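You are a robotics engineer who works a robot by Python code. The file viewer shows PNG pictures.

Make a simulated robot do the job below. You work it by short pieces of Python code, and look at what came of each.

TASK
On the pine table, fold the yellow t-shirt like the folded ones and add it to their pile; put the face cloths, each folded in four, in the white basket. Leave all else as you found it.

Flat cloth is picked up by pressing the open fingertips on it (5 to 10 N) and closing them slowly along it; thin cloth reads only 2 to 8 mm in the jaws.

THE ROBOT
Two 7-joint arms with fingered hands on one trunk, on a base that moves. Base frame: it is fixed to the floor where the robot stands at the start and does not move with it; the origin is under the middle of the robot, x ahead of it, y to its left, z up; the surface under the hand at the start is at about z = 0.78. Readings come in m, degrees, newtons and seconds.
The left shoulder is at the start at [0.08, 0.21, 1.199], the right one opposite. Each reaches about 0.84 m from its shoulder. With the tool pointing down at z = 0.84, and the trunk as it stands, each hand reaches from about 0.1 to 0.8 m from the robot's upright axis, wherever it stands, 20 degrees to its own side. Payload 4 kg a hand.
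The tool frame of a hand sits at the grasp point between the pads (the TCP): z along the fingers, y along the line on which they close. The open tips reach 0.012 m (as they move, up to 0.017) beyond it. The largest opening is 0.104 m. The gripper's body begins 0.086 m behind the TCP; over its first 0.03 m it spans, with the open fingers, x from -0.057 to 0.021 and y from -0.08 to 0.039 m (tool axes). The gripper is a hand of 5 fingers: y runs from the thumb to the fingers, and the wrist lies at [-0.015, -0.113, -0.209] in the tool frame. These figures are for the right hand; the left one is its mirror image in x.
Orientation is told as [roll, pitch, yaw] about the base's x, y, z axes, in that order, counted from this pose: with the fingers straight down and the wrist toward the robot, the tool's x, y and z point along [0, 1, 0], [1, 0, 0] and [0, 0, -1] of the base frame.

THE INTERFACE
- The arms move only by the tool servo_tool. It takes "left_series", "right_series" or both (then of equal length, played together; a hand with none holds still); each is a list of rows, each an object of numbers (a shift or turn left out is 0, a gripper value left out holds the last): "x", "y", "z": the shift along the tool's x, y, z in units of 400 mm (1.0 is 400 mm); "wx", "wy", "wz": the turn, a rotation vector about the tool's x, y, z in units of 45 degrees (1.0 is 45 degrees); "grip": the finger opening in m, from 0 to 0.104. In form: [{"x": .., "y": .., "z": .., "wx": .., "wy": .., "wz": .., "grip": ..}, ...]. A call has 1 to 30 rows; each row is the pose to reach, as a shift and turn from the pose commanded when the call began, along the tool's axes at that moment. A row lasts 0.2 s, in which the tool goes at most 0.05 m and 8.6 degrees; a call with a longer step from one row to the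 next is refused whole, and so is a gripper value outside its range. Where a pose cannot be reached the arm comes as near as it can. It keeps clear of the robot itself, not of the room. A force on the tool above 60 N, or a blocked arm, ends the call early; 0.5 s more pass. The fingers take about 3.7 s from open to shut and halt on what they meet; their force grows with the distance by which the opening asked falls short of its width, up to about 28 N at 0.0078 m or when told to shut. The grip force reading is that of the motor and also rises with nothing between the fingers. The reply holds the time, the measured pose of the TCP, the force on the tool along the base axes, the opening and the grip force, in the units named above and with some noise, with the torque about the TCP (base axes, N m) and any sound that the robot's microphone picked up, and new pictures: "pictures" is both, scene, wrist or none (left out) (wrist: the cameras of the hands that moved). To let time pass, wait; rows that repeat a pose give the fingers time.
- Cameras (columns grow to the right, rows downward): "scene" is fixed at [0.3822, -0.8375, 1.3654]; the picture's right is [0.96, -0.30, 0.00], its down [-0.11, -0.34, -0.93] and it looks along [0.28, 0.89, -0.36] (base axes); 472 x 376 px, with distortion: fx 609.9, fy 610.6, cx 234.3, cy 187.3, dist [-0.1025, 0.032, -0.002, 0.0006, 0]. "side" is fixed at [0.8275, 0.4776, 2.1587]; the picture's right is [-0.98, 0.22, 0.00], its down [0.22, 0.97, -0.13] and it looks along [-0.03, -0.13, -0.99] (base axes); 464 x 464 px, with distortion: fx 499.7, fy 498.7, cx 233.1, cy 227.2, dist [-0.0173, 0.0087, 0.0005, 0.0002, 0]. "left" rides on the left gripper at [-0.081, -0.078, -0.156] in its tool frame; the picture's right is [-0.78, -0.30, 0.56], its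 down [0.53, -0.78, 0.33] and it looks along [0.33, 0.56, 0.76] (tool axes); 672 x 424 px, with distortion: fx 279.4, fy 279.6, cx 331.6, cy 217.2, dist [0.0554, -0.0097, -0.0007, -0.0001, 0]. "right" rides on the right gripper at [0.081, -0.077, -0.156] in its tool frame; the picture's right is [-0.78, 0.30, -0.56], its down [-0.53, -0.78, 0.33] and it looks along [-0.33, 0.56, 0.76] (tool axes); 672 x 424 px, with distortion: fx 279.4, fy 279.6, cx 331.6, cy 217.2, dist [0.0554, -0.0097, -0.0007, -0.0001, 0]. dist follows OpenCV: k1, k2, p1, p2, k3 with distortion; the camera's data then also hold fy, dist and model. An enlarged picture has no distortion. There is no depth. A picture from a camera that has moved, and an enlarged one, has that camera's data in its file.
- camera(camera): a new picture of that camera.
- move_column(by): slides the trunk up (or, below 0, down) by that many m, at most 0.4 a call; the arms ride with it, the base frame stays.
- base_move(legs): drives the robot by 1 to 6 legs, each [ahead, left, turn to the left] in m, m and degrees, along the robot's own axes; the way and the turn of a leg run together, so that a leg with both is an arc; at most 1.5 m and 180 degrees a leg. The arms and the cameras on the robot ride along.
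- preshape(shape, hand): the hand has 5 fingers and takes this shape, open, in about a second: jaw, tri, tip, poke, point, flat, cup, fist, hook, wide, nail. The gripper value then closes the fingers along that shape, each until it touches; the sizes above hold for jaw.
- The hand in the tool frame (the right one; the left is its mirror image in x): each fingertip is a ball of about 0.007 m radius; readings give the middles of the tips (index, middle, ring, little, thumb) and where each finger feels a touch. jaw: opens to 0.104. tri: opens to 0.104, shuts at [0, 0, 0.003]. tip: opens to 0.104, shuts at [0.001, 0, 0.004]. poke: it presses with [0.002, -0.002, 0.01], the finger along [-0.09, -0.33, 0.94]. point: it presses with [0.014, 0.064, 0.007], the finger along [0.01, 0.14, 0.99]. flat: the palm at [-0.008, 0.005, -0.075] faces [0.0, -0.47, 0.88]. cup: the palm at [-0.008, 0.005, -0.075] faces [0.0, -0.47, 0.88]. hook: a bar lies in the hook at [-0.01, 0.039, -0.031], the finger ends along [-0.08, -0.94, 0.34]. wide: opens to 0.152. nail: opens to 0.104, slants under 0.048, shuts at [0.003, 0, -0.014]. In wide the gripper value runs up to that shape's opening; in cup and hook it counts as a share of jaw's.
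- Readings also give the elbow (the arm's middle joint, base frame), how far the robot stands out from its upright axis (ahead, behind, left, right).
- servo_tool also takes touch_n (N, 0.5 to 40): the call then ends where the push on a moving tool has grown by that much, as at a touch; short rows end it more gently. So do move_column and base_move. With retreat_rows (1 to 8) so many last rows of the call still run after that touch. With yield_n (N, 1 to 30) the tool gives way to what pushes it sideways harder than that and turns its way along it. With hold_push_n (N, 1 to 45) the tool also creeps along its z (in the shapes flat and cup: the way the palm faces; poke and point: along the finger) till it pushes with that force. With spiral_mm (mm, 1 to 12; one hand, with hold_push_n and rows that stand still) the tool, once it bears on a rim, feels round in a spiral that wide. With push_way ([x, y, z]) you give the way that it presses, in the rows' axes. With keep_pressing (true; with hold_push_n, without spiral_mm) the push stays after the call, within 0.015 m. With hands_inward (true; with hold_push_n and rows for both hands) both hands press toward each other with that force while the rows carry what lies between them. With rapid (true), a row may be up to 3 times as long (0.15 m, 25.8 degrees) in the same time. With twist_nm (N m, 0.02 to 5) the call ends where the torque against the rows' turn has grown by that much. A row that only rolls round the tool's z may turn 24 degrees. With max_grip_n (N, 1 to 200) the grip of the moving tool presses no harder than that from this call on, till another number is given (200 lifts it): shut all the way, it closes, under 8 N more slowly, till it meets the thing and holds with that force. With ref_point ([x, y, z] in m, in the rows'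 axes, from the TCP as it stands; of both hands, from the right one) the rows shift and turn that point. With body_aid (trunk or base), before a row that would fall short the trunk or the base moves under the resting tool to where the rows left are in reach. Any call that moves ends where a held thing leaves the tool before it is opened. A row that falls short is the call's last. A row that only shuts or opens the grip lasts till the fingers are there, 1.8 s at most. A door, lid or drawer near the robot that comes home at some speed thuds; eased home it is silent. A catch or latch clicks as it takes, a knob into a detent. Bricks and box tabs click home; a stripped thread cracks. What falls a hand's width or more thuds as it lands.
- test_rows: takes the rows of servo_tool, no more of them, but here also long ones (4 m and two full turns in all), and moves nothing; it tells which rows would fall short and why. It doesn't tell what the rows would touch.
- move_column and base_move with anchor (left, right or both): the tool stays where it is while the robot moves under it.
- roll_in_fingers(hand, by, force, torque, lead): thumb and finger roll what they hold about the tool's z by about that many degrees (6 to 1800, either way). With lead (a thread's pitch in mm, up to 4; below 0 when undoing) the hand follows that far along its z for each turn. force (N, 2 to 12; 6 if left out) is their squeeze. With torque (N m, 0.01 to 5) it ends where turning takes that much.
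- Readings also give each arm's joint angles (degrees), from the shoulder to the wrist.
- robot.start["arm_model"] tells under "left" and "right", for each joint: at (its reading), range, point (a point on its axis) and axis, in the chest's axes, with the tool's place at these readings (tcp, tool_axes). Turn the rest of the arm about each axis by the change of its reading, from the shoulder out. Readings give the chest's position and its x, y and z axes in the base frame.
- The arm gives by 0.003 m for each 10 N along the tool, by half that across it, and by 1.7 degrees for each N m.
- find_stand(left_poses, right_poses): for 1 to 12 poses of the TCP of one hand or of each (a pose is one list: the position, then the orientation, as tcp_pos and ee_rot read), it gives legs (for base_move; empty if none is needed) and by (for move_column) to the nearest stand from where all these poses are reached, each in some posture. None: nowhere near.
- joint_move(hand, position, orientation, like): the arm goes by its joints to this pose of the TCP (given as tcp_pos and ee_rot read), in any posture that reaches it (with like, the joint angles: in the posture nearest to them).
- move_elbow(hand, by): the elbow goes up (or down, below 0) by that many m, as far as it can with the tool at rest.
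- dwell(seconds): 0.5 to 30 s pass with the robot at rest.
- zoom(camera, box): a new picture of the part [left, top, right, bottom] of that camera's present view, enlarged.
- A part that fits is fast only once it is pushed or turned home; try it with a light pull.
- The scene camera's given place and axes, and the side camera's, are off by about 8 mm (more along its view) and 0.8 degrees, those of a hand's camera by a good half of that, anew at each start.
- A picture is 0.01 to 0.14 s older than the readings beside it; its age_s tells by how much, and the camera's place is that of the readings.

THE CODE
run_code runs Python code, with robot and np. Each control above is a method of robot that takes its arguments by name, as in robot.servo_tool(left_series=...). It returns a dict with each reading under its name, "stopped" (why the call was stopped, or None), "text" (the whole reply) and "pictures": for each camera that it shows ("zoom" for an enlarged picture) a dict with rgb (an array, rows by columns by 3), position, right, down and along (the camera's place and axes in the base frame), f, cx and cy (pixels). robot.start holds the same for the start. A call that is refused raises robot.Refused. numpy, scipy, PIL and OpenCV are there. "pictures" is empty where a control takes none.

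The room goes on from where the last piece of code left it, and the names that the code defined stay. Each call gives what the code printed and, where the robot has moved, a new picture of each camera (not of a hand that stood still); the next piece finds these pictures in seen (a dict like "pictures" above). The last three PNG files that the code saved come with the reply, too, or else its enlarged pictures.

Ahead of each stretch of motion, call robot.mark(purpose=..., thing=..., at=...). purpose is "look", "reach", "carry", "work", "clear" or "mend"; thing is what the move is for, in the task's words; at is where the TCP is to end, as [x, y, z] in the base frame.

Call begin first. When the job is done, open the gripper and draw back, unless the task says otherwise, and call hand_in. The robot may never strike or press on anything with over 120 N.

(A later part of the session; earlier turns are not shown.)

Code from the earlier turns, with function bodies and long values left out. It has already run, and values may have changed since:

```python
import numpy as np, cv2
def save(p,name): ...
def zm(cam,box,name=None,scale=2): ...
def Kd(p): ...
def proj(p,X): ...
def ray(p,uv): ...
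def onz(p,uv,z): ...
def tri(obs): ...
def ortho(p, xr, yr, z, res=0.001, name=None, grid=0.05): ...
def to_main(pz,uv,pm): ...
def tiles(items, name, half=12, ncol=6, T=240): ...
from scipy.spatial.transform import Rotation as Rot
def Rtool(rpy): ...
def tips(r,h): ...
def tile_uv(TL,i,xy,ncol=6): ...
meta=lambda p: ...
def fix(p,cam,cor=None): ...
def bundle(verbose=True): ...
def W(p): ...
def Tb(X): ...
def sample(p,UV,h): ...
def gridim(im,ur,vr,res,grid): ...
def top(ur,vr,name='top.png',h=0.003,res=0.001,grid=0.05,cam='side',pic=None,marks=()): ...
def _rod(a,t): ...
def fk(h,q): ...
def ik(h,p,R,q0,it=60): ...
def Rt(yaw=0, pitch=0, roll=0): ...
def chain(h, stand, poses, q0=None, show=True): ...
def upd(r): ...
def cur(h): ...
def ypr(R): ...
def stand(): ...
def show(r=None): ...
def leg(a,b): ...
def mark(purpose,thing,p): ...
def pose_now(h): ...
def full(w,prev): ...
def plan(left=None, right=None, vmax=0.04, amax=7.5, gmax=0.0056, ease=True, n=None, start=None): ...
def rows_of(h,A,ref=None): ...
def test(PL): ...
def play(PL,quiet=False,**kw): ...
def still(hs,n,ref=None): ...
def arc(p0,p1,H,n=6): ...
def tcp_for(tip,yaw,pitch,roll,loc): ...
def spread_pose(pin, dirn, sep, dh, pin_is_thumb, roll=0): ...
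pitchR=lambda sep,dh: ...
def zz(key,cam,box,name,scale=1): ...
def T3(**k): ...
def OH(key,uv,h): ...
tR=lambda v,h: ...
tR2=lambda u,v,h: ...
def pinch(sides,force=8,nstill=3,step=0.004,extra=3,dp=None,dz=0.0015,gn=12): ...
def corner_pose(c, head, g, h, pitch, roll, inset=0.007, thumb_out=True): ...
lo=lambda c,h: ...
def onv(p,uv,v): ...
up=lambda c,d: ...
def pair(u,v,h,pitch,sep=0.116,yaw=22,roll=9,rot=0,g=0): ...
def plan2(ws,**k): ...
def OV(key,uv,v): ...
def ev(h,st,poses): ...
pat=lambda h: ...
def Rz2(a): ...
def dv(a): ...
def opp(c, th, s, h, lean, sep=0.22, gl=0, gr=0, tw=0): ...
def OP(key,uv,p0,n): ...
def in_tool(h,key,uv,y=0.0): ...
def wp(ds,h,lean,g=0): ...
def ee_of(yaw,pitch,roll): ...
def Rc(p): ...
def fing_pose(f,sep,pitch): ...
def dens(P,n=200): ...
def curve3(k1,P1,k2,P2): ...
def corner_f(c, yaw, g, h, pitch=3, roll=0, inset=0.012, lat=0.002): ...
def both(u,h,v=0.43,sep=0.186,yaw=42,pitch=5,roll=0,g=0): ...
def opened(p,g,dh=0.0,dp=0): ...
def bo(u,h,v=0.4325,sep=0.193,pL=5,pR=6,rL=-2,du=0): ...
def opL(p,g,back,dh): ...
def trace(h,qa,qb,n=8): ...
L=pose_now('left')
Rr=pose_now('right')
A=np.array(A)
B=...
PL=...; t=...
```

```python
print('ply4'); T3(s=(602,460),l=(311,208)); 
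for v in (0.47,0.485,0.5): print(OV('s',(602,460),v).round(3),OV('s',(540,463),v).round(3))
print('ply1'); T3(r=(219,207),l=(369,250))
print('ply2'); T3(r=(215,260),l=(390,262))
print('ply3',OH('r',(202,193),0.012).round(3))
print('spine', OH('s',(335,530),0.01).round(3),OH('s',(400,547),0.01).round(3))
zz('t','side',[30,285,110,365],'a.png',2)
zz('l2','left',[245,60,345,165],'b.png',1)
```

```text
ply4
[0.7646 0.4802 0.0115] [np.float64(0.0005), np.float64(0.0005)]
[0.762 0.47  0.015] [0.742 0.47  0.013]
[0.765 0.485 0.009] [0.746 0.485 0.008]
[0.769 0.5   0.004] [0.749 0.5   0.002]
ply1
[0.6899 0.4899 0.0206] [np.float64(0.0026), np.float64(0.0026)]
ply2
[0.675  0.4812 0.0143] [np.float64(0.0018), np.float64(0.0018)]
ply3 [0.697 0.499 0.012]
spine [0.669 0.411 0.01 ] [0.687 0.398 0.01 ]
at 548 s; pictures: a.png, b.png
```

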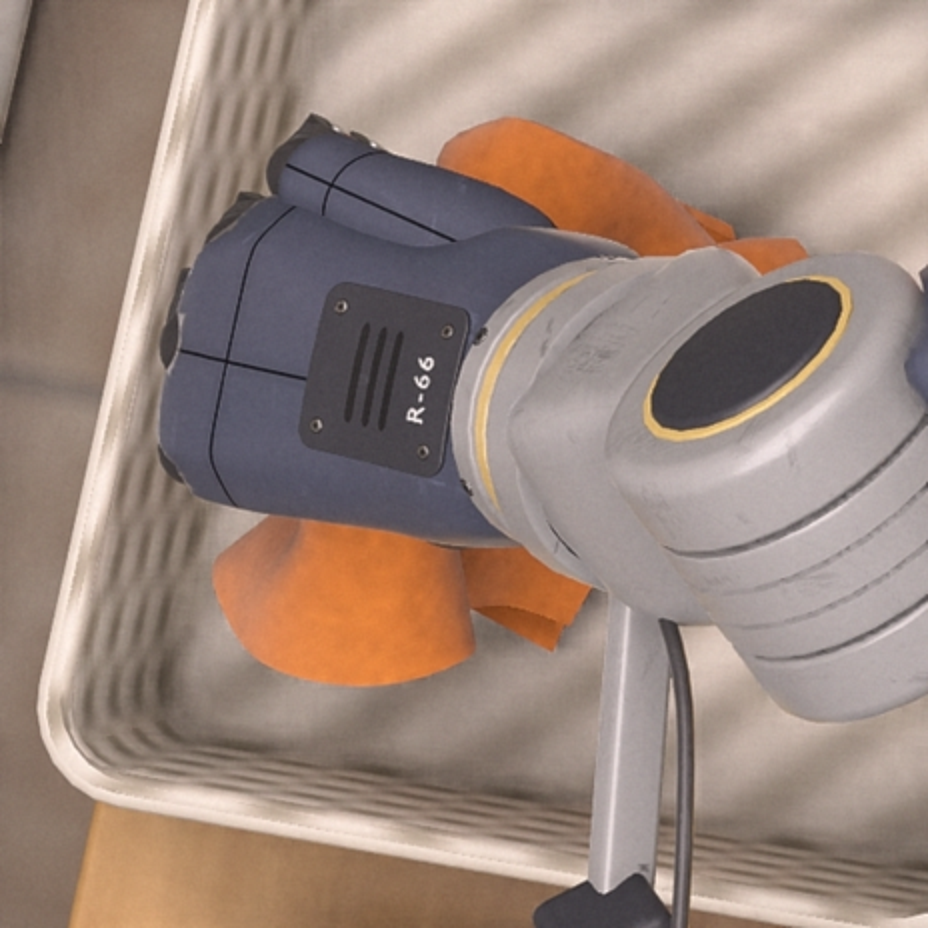

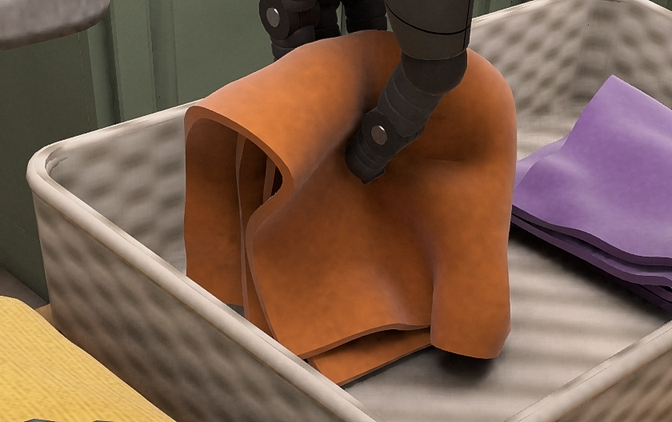

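```python
mark('mend','orange face cloth',(0.48,0.40,0.275))
r=upd(robot.move_column(by=0.125))
PL=plan2([((0.43,0.65,0.235,-12,0,-72,0.05),(0.61,0.42,0.25,0,5,0,0)),((0.44,0.59,0.21,0,0,-98,0.06),(0.48,0.40,0.275,0,3,0,0))],vmax=0.03)
t=test(PL)
if 'every row' in t['text']:
    r=play(PL,max_grip_n=9)
    zz('l','left',[290,150,530,390],'a.png',1)
    zz('r','right',[130,170,420,424],'b.png',1)
    zz('s','scene',[285,50,375,150],'c.png',2)
```

```text
rows 11 | every row is in reach
left fingertips at the last pose, as now bent (base frame): [[1.081, 0.69, 0.997], [1.081, 0.687, 0.981], [1.081, 0.689, 0.964], [1.087, 0.697, 0.947], [1.029, 0.711, 0.991]]
right fingertips at the last pose, as now bent (base frame): [[1.037, 0.512, 1.052], [1.03, 0.496, 1.052], [1.02, 0.483, 1.055], [1.015, 0.468, 1.068], [1.013, 0.516, 1.053]]
stopped: None | t 553.1
left uvh [0.4388 0.5893 0.2112] ypr [ -0.1  -0.2 -98. ] F [ 2.7 -1.1  0.5] gap 0.0603 gf 0.1 q [59.2, 15.7, -41.9, 63.0, 110.2, -79.4, -11.6] elb [0.05 0.68 0.23]
right uvh [0.4791 0.3988 0.2754] ypr [-0.2  3.  -0.2] F [ 2.  -0.4  2.4] gap 0.0126 gf 9.5 q [16.1, 57.7, -69.4, 100.1, 20.1, -98.3, 64.1] elb [0.3  0.12 0.35]
  > left joints allow a turn about the tool's z of: [60.0, -130.0]
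  > right joints allow a turn about the tool's z of: [30.0, -210.0]
stand [-0.032  0.398  3.4    1.3  ]
at 554 s; pictures: scene, right, left, side, a.png, b.png, c.png
```

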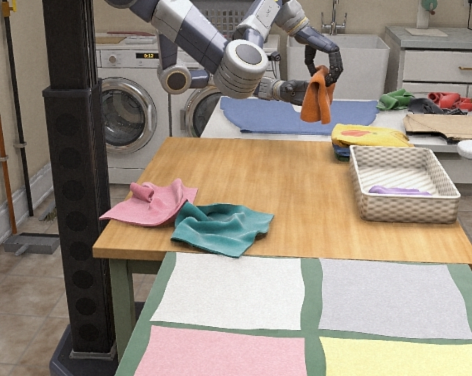

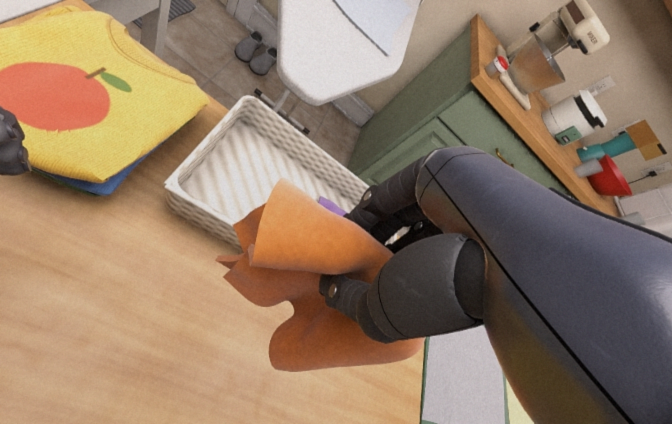

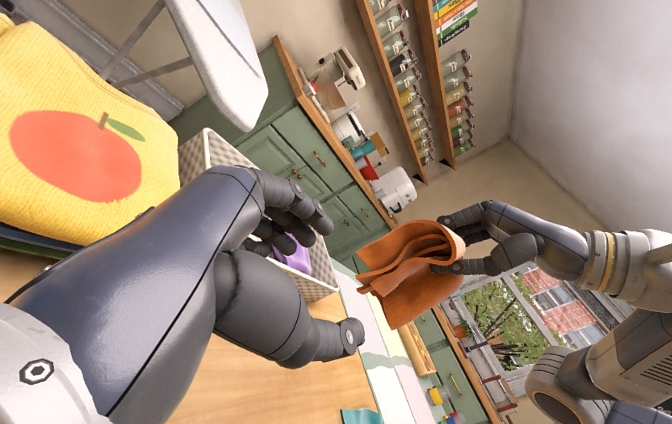

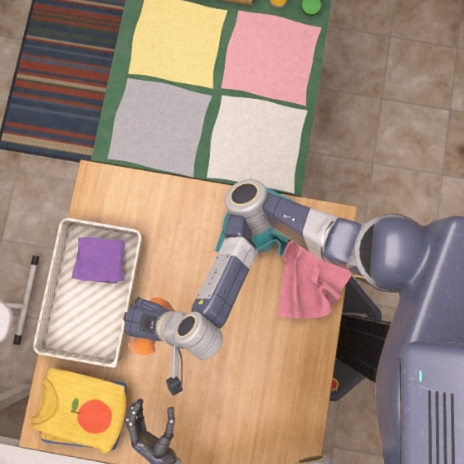

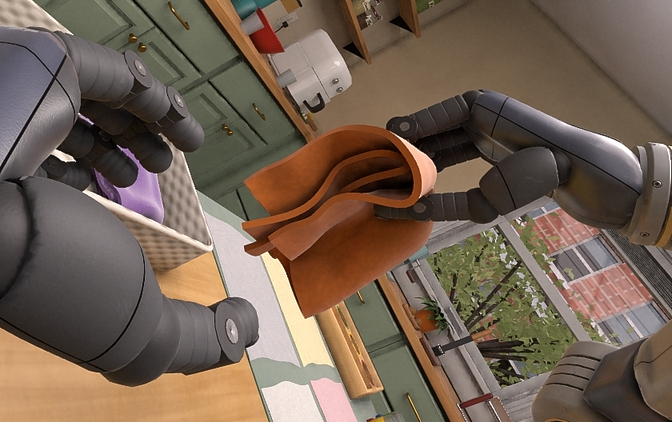

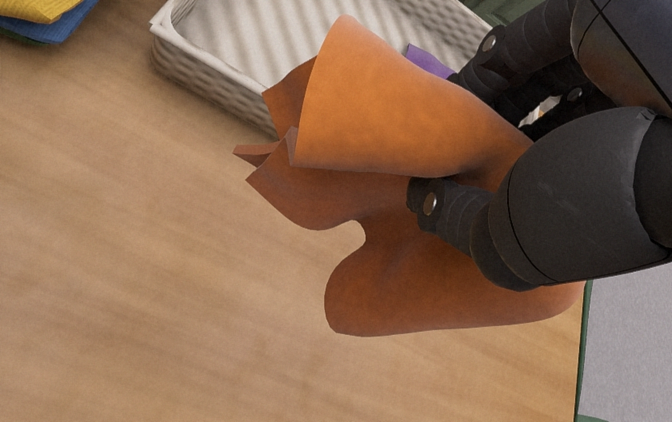

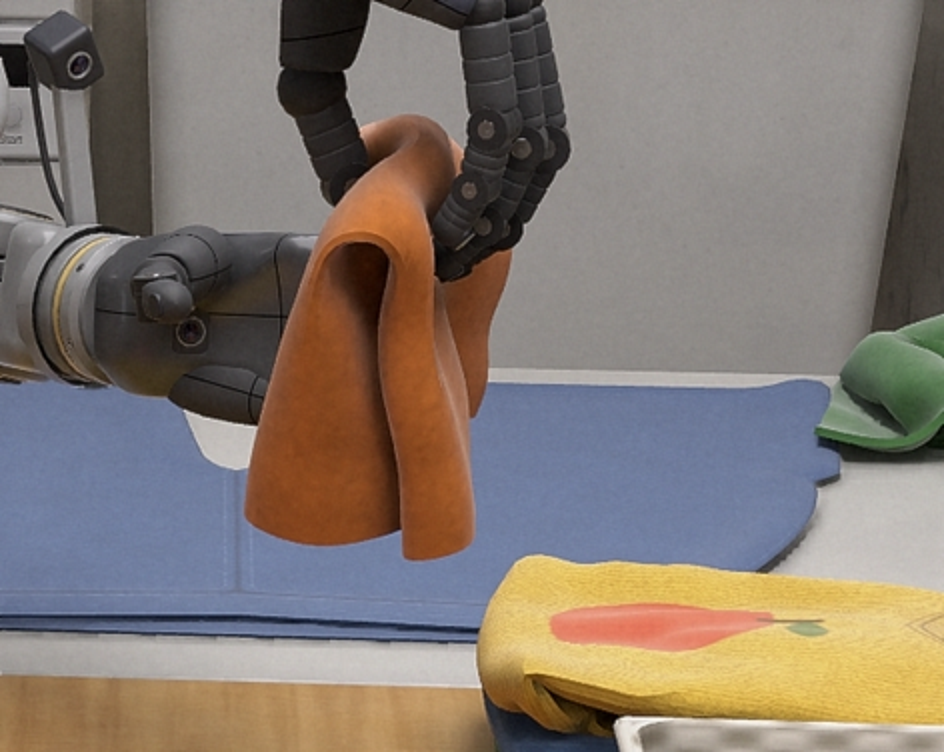

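```python
zz('l2','left',[365,235,425,305],'a.png',1)
print('ply1'); T3(l=(268,238),r=(246,180))
print('ply3'); T3(l=(244,228),r=(233,152))
print('ply4'); T3(l=(245,181),r=(262,94))
print('ply2',[OV('l',(244,250),v).round(3) for v in (0.43,0.44,0.45)])
print('spine'); T3(l=(303,317),r=(335,333),s=(247,516))
zz('r2','right',[200,205,290,305],'b.png',1)
```

```text
ply1
[0.468  0.4468 0.1989] [np.float64(0.0011), np.float64(0.0011)]
ply3
[0.4785 0.4565 0.1893] [np.float64(0.0), np.float64(0.0)]
ply4
[0.5052 0.4601 0.2023] [np.float64(0.0005), np.float64(0.0005)]
ply2 [array([0.475, 0.43 , 0.176]), array([0.471, 0.44 , 0.179]), array([0.468, 0.45 , 0.182])]
spine
[0.4289 0.377  0.1862] [np.float64(0.0018), np.float64(0.0014), np.float64(0.0012)]
at 554 s; pictures: a.png, b.png
```

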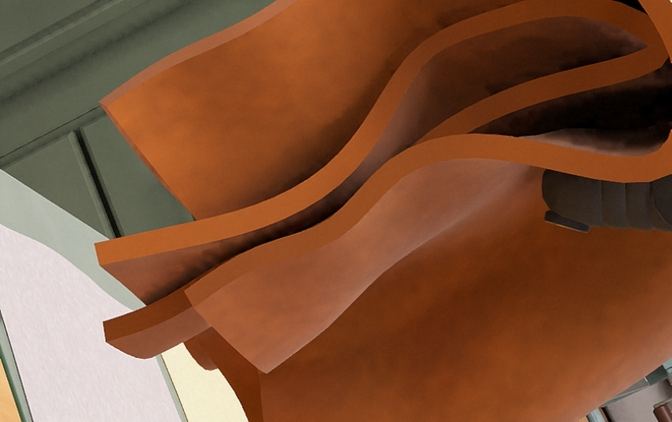

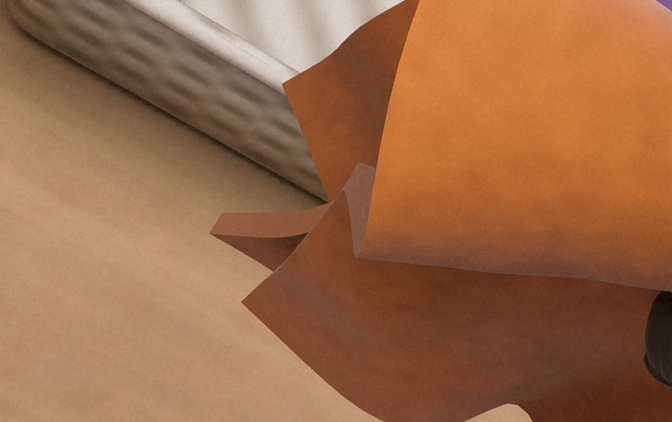

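```python
PL=plan(left=[(0.478,0.50,0.207,0,0,-100,0.066),(0.483,0.431,0.215,0,0,-100,0.066)],vmax=0.03)
last=PL['left'][-1]; C=[]
gs=list(np.arange(0.0605,0.010,-0.0055))+[0,0,0]
for i,g in enumerate(gs):
    q=last.copy(); q[6]=g; f=min(1,(i+1)/9); q[0]-=0.007*f; C.append(q)
t=test(PL)
if 'every row' in t['text']:
    r=play(PL,quiet=True)
    zz('l0','left',[250,170,450,370],'a.png',1)
    r=play({'left':np.array(C)},max_grip_n=8)
    print(r['left_fingertips'])
    zz('l','left',[250,170,450,370],'b.png',1)
    zz('r','right',[170,170,380,380],'c.png',1)
```

```text
rows 8 | every row is in reach
left fingertips at the last pose, as now bent (base frame): [[1.07, 0.523, 1.002], [1.069, 0.52, 0.985], [1.07, 0.521, 0.969], [1.076, 0.528, 0.951], [1.001, 0.551, 0.995]]
stopped: None | t 560.9
left uvh [0.4761 0.4312 0.2152] ypr [  0.1   0.2 -99.9] F [ 3.6 -1.7  0.8] gap 0.0147 gf 8.1 q [35.9, 12.9, -45.7, 65.6, 121.6, -54.1, -19.7] elb [0.07 0.65 0.22]
right uvh [0.4794 0.3983 0.2755] ypr [-0.2  2.9 -0.2] F [ 1.7 -1.   2.4] gap 0.0126 gf 9.0 q [16.1, 57.7, -69.3, 100.1, 20.1, -98.3, 64.0] elb [0.3  0.12 0.35]
  > left_mean force: [2.72, -3.09, 0.79]
  > right_mean force: [1.21, -1.58, 2.38]
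  > left joints allow a turn about the tool's z of: [60.0, -150.0]
stand [-0.032  0.398  3.4    1.3  ]
[[-0.0057, 0.0135, 0.0044], [0.0106, 0.0152, 0.0027], [0.0271, 0.01, -0.0002], [0.0433, 0.0126, -0.0118], [-0.0012, -0.0104, 0.0016]]
at 561 s; pictures: scene, left, side, a.png, b.png, c.png
```

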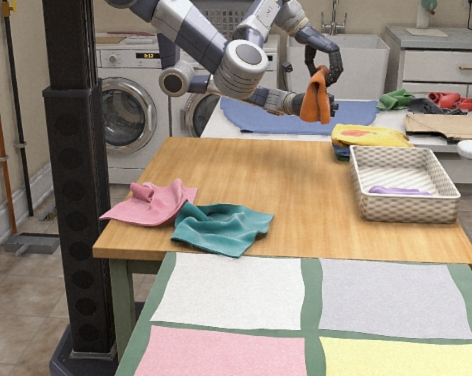

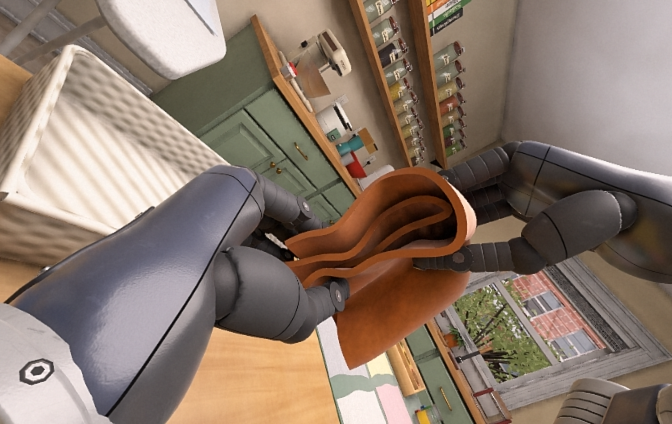

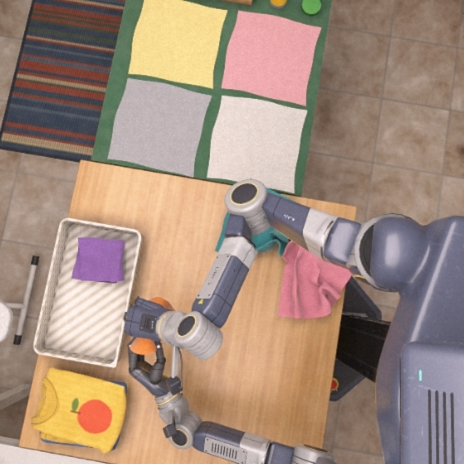

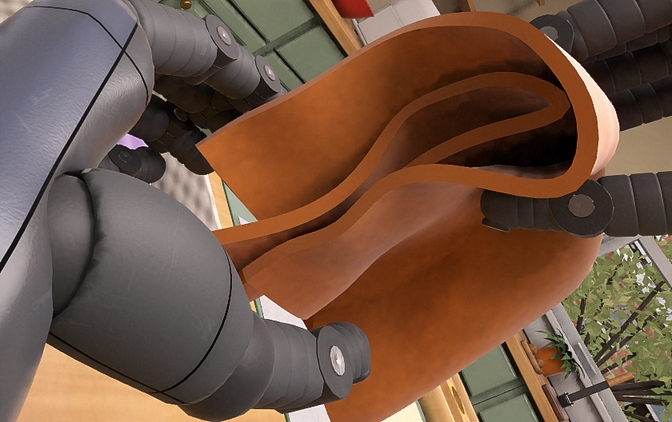

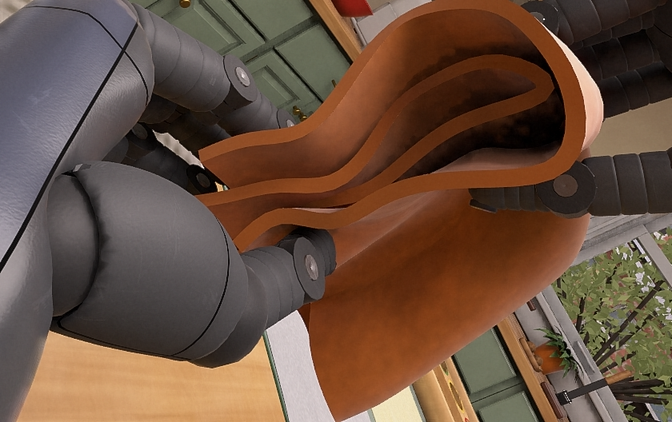

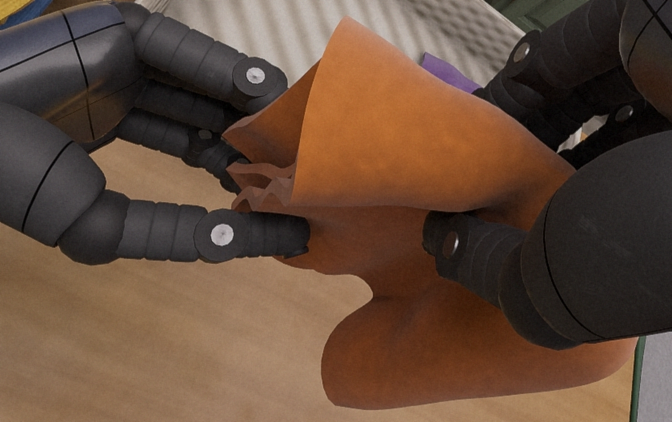

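```python
L=pose_now('left'); Rr=pose_now('right'); rel=Rr[:3]-L[:3]; RL=Rt(*L[3:6]); RR=Rt(*Rr[3:6])
n=13; AL=[];AR=[]; w=np.ones(n); w[0]=0.5; w[-1]=0.5; fs=np.cumsum(w)/w.sum()
for f in fs:
    Q=Rot.from_euler('x',78*f,degrees=True).as_matrix(); p=L[:3]+np.array([0.02,0.015,0.035])*f
    AL.append(np.r_[p,ypr(Q@RL),0]); AR.append(np.r_[p+Q@rel,ypr(Q@RR),0])
eL=AL[-1].copy(); eR=AR[-1].copy(); zR=Rt(*eR[3:6])[:,2]
for i,(g,back) in enumerate([(0.012,0),(0.0175,0),(0.023,0),(0.0285,0.003),(0.034,0.008),(0.0395,0.018),(0.045,0.035),(0.048,0.06)]):
    q=eR.copy(); q[6]=g; q[:3]-=zR*back; AR.append(q); q=eL.copy(); q[5]+=2.0*max(0,i-2); AL.append(q)
PL={'left':np.array(AL),'right':np.array(AR)}
print(PL['left'][-1].round(3),PL['right'][-1].round(3))
B=plan2([((0.52,0.45,0.255,-8,3,3,0),(0.45,0.25,0.225,10,3,50,0.045)),((0.53,0.45,0.255,-15,5,12,0),(0.42,0.19,0.22,20,3,25,0.04))],start={h:PL[h][-1] for h in PL},vmax=0.03)
PL={h:np.vstack([PL[h],B[h]]) for h in PL}
t=test(PL)
```

```text
[  0.496   0.446   0.25   -0.175   0.139 -11.9     0.   ] [ 4.9600e-01  3.2200e-01  2.4300e-01 -2.8780e+00  4.0700e-01  7.7805e+01
  4.8000e-02]
rows 31 | every row is in reach
left fingertips at the last pose, as now bent (base frame): [[1.096, 0.526, 1.031], [1.106, 0.54, 1.034], [1.111, 0.554, 1.041], [1.12, 0.564, 1.056], [1.079, 0.545, 1.032]]
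right fingertips at the last pose, as now bent (base frame): [[0.902, 0.348, 0.999], [0.901, 0.332, 0.991], [0.897, 0.317, 0.987], [0.898, 0.297, 0.992], [0.878, 0.343, 0.997]]
at 561 s; pictures: scene, side
```

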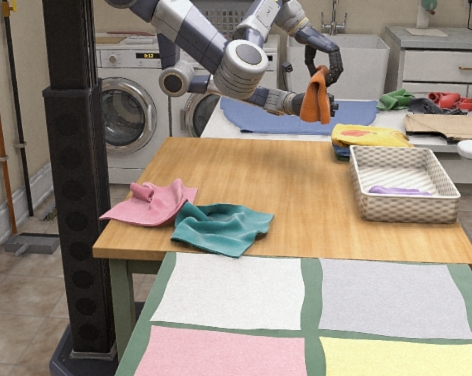

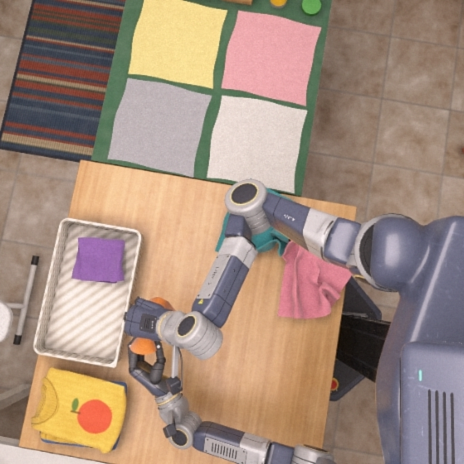

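```python
r=play({h:PL[h][:13] for h in PL},quiet=True,max_grip_n=9)
if not r['stopped']:
    r=play({h:PL[h][13:] for h in PL},max_grip_n=9)
zz('l','left',[280,190,500,424],'a.png',1)
zz('r','right',[60,0,330,240],'b.png',1)
zz('s','scene',[295,60,385,165],'c.png',2)
```

```text
stopped: None | t 569.5
left uvh [0.5301 0.4495 0.2545] ypr [-15.    5.2  12.4] F [1.  1.7 0.3] gap 0.0099 gf 9.0 q [16.9, 60.3, -73.2, 90.1, 21.5, -81.5, 40.7] elb [0.27 0.72 0.37]
right uvh [0.4208 0.1891 0.219 ] ypr [20.1  3.4 25. ] F [1.2 1.7 0.5] gap 0.041 gf 0.0 q [83.4, 33.3, -71.0, 104.6, 66.4, -78.1, -7.0] elb [0.07 0.03 0.27]
  > left joints allow a turn about the tool's z of: [140.0, -70.0]
  > right joints allow a turn about the tool's z of: [160.0, -170.0]
stand [-0.032  0.398  3.4    1.3  ]
at 570 s; pictures: scene, right, left, side, a.png, b.png, c.png
```

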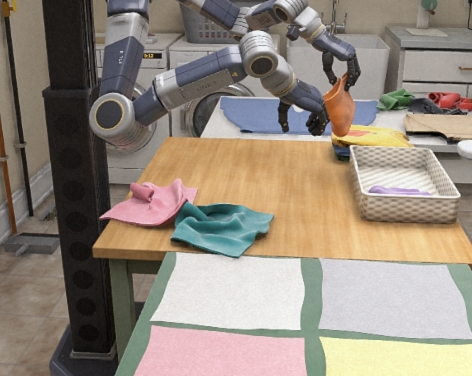

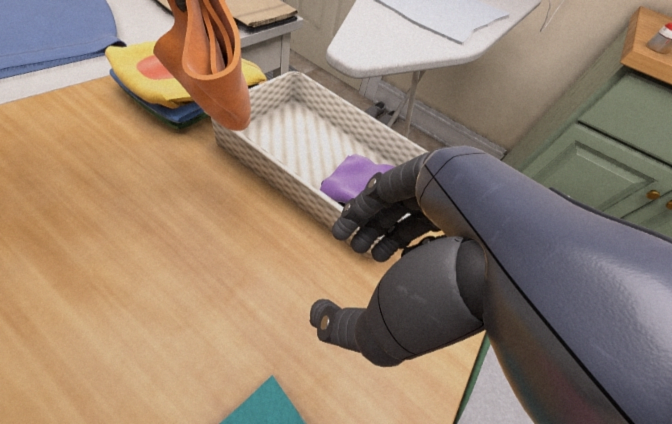

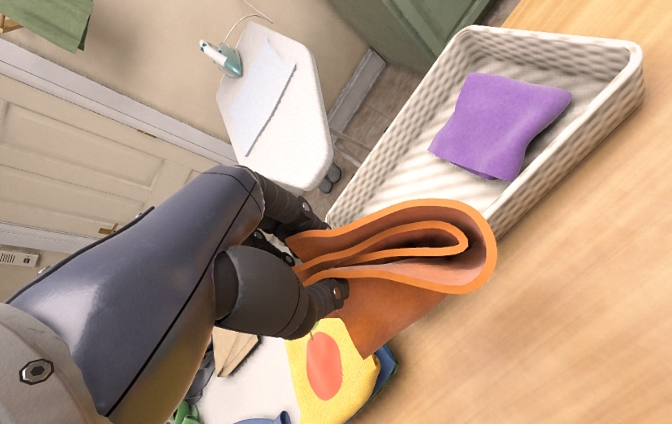

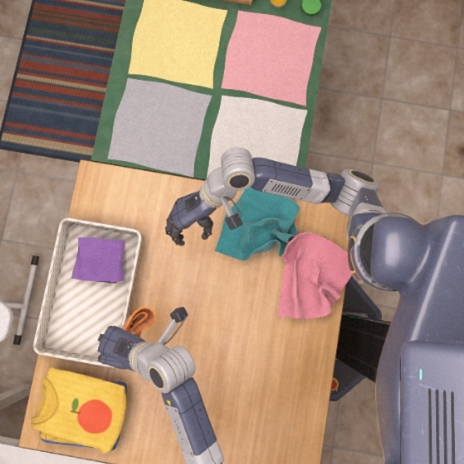

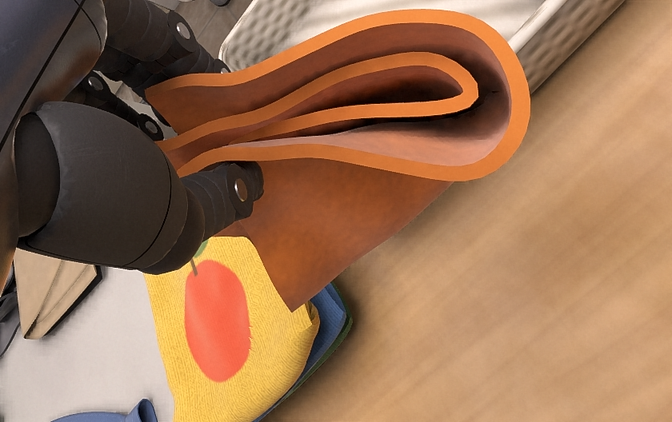

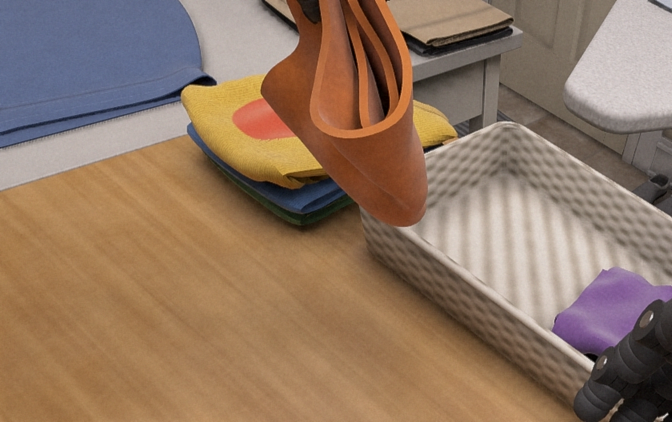

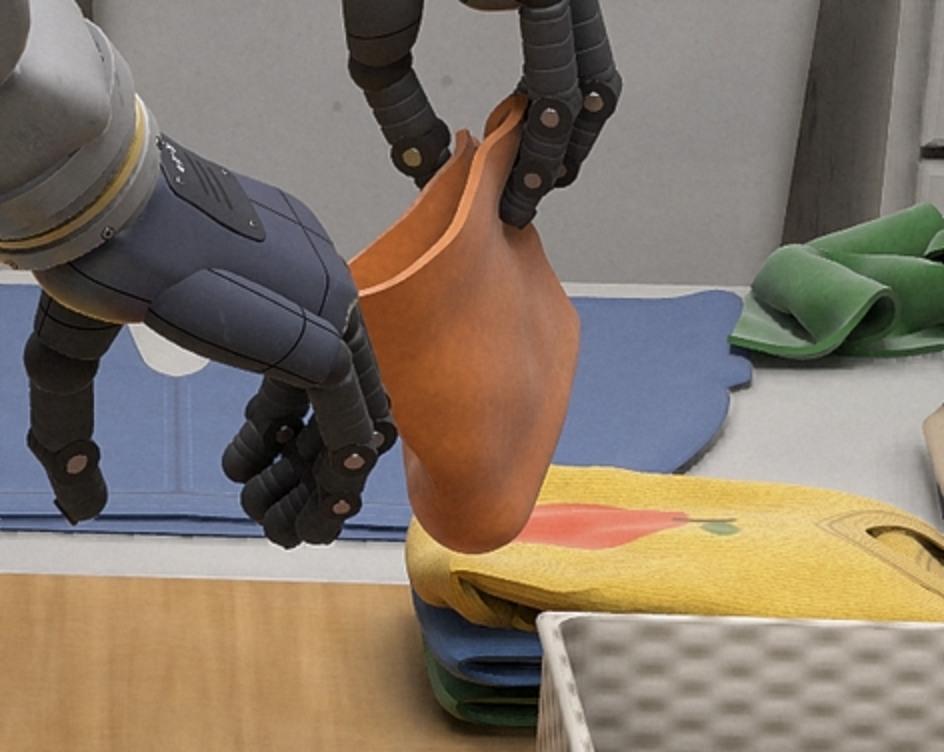

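```python
print('thumb spine end'); S1=T3(l=(293,311),r=(262,88))
print('crease open end'); E=T3(l=(524,135),r=(345,137))
print('bottom'); Bt=T3(r=(402,226),s=(478,553))
for v in (0.47,0.49,0.51): print('fingers spine end',OV('s',(580,320),v).round(3))
print('ply4 corner'); T3(l=(146,93),s=(520,95))
zz('t','side',[95,290,175,370],'a.png',2)
zz('r2','right',[140,0,270,135],'b.png',1)
```

```text
thumb spine end
[0.5024 0.4999 0.1928] [np.float64(0.0015), np.float64(0.0015)]
crease open end
[0.4738 0.3781 0.2303] [np.float64(0.0011), np.float64(0.0011)]
bottom
[0.534  0.4156 0.1287] [np.float64(0.0029), np.float64(0.0029)]
fingers spine end [0.572 0.47  0.204]
fingers spine end [0.574 0.49  0.199]
fingers spine end [0.576 0.51  0.194]
ply4 corner
[0.5416 0.4407 0.2908] [np.float64(0.0002), np.float64(0.0002)]
at 570 s; pictures: a.png, b.png
```

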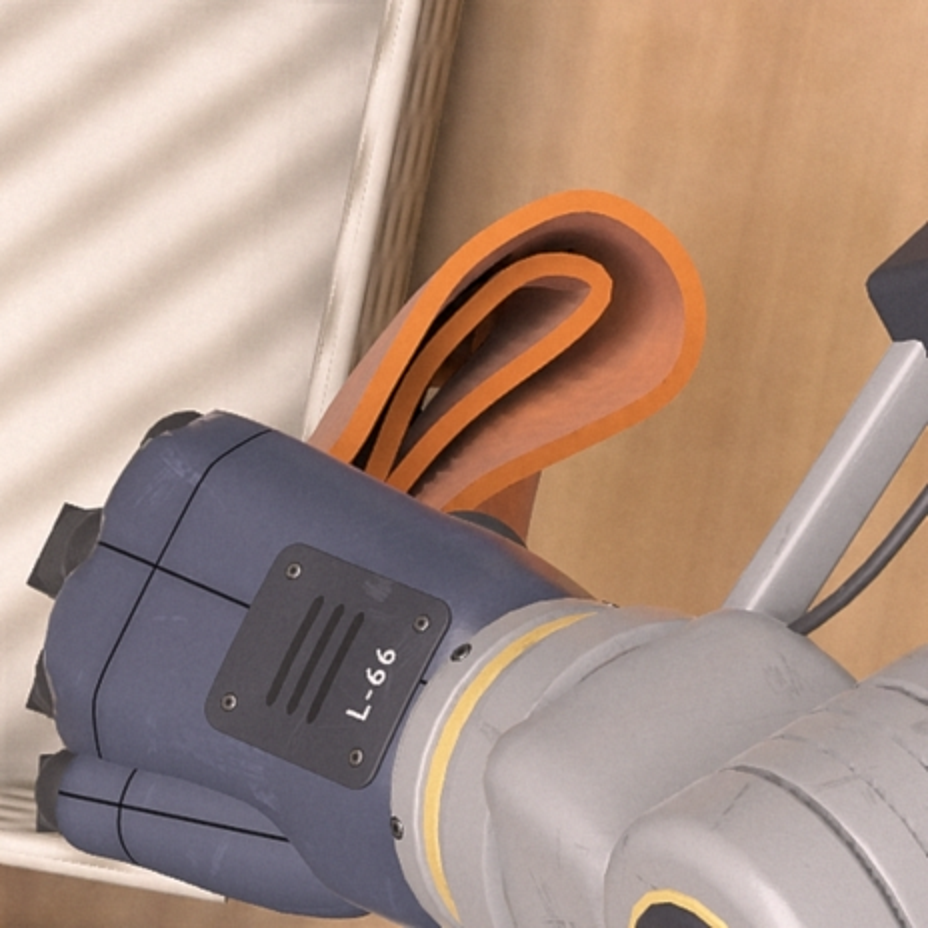

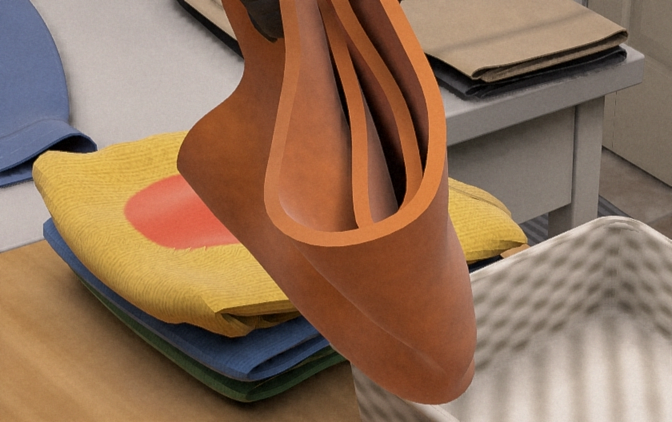

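```python
mark('carry','orange face cloth',(0.665,0.477,0.045))
PL=plan(left=[(0.64,0.44,0.245,-27,14,13,0),(0.732,0.423,0.225,-35,22,14,0)],vmax=0.028)
t=test(PL)
if 'every row' in t['text']:
    r=play(PL,quiet=True,max_grip_n=9)
    r=upd(robot.move_column(by=-0.07))
    zz('s0','scene',[355,100,455,200],'a.png',2)
    PL=plan(left=[(0.732,0.422,0.131,-35,23,14,0),(0.71,0.439,0.112,-35,26,14,0),(0.683,0.460,0.086,-35,30,13,0)],vmax=0.015)
    t=test(PL)
    if 'every row' in t['text']:
        r=play(PL,max_grip_n=9)
    zz('l','left',[280,150,520,400],'b.png',1)
    zz('s','scene',[355,115,455,210],'c.png',2)
```

```text
rows 10 | every row is in reach
left fingertips at the last pose, as now bent (base frame): [[1.268, 0.421, 1.006], [1.28, 0.432, 1.009], [1.288, 0.448, 1.014], [1.296, 0.457, 1.029], [1.259, 0.444, 1.0]]
rows 9 | every row is in reach
left fingertips at the last pose, as now bent (base frame): [[1.238, 0.474, 0.868], [1.25, 0.485, 0.871], [1.257, 0.502, 0.874], [1.265, 0.512, 0.888], [1.23, 0.495, 0.859]]
stopped: None | t 577.6
left uvh [0.6836 0.4598 0.0857] ypr [-35.1  29.9  13.2] F [ 1.7  1.1 -0.5] gap 0.0101 gf 9.0 q [15.7, 49.7, -67.2, 50.8, 27.9, -12.1, 6.5] elb [0.24 0.7  0.25]
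right uvh [0.4196 0.1895 0.1493] ypr [20.1  3.4 25.1] F [ 3.9 -0.   1.5] gap 0.041 gf 0.0 q [84.0, 33.8, -71.9, 104.9, 66.8, -77.6, -6.7] elb [0.06 0.03 0.2 ]
  > left joints allow a turn about the tool's z of: [0.0, 0.0]
stand [-0.032  0.398  3.4    1.23 ]
at 578 s; pictures: scene, right, left, side, a.png, b.png, c.png
```

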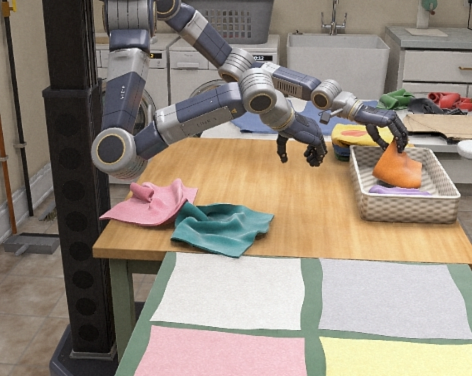

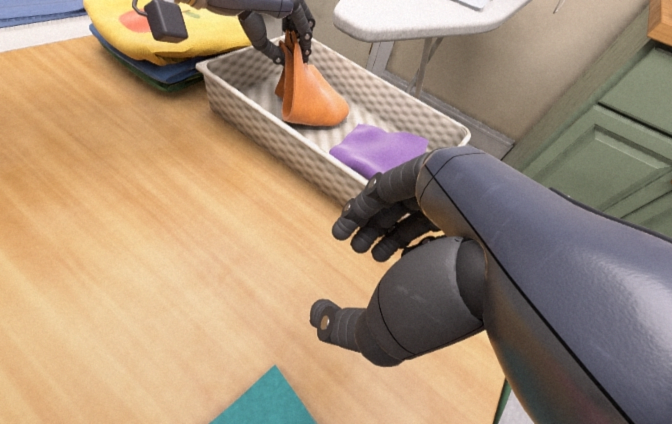

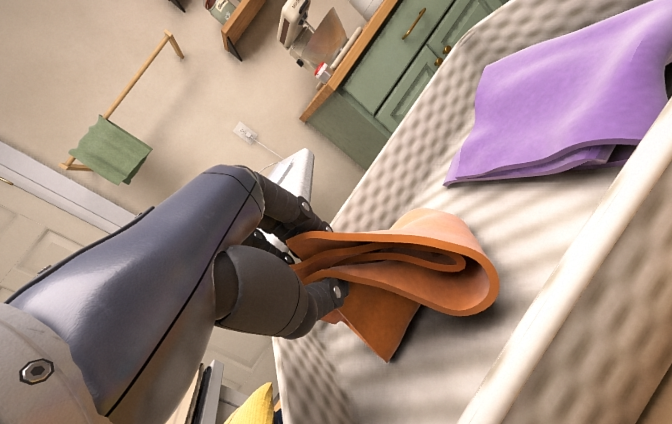

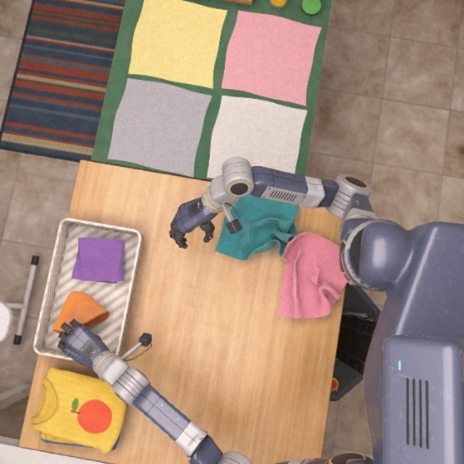

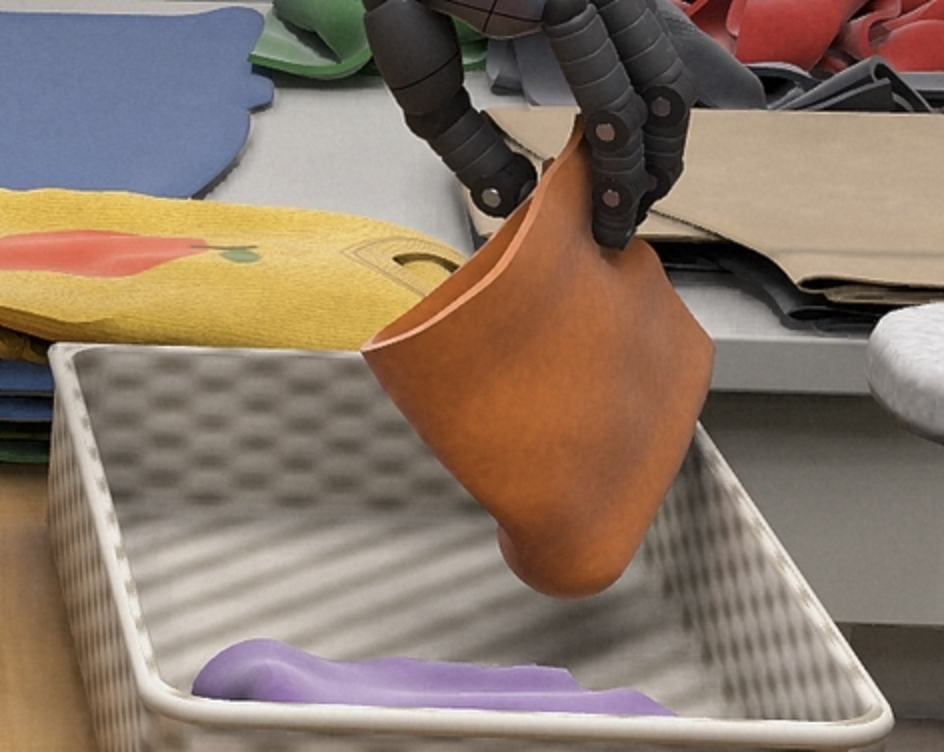

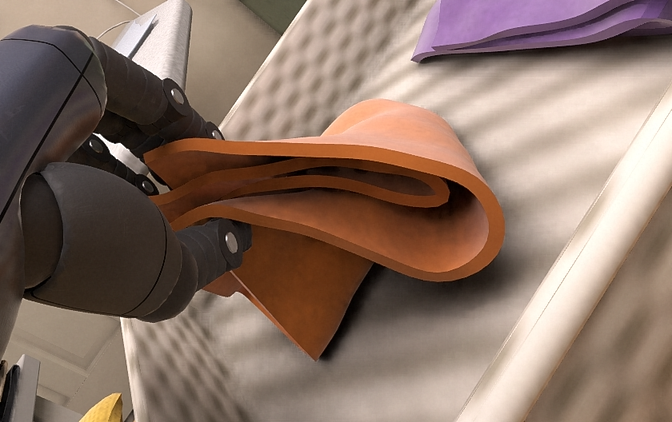

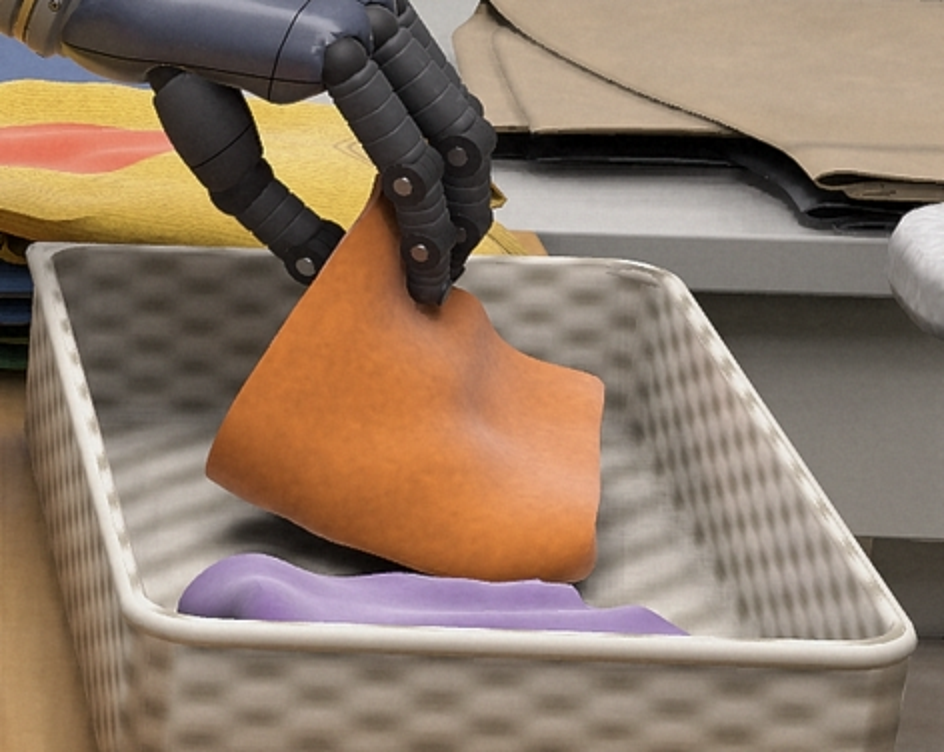

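```python
print('thumb spine end',OH('l',(317,360),0.009).round(3),'spine mid',OH('l',(372,266),0.009).round(3))
for v in (0.47,0.49,0.51): print('top spine end',OV('s',(603,385),v).round(3))
print('E',T3(l=(500,235),s=(207,472)))
top((0.56,0.80),(0.30,0.56),'a.png',res=0.0003,grid=0.02,cam='side',h=0.025)
```

```text
thumb spine end [0.682 0.49  0.009] spine mid [0.686 0.443 0.009]
top spine end [0.761 0.47  0.048]
top spine end [0.765 0.49  0.041]
top spine end [0.77  0.51  0.034]
[0.6223 0.4122 0.032 ] [np.float64(0.0007), np.float64(0.0007)]
E [0.62231589 0.41223822 0.03202822]
at 578 s; pictures: a.png
```

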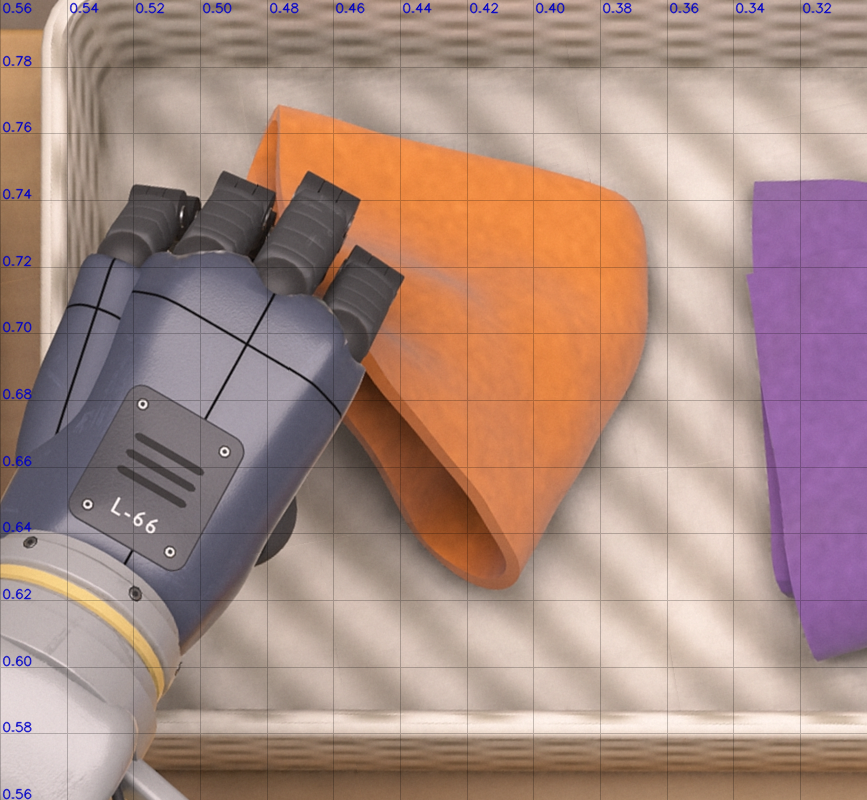

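```python
PL=plan(left=[(0.695,0.455,0.118,-35,30,13,0),(0.735,0.447,0.128,-33,32,13,0),(0.757,0.445,0.112,-32,33,13,0),(0.755,0.447,0.093,-32,33,13,0)],vmax=0.018)
t=test(PL)
if 'every row' in t['text']:
    r=play(PL,max_grip_n=9)
    top((0.56,0.82),(0.30,0.56),'a.png',res=0.0003,grid=0.02,cam='side',h=0.025)
    zz('l','left',[280,150,520,400],'b.png',1)
    zz('s','scene',[365,115,465,210],'c.png',2)
```

```text
rows 10 | every row is in reach
left fingertips at the last pose, as now bent (base frame): [[1.299, 0.435, 0.876], [1.311, 0.447, 0.879], [1.317, 0.464, 0.881], [1.324, 0.475, 0.895], [1.291, 0.455, 0.866]]
stopped: None | t 581.0
left uvh [0.7551 0.4468 0.0931] ypr [-32.3  33.1  13.2] F [2.6 0.8 0.9] gap 0.0101 gf 8.6 q [-0.8, 64.1, -85.6, 20.0, 52.5, 4.4, 11.8] elb [0.3  0.64 0.32]
right uvh [0.4196 0.1895 0.1493] ypr [20.1  3.4 25.1] F [ 3.9 -0.   1.5] gap 0.041 gf 0.1 q [84.0, 33.8, -71.9, 104.9, 66.8, -77.7, -6.7] elb [0.06 0.03 0.2 ]
  > left joints allow a turn about the tool's z of: [0.0, 0.0]
stand [-0.032  0.398  3.4    1.23 ]
at 581 s; pictures: scene, left, side, a.png, b.png, c.png
```

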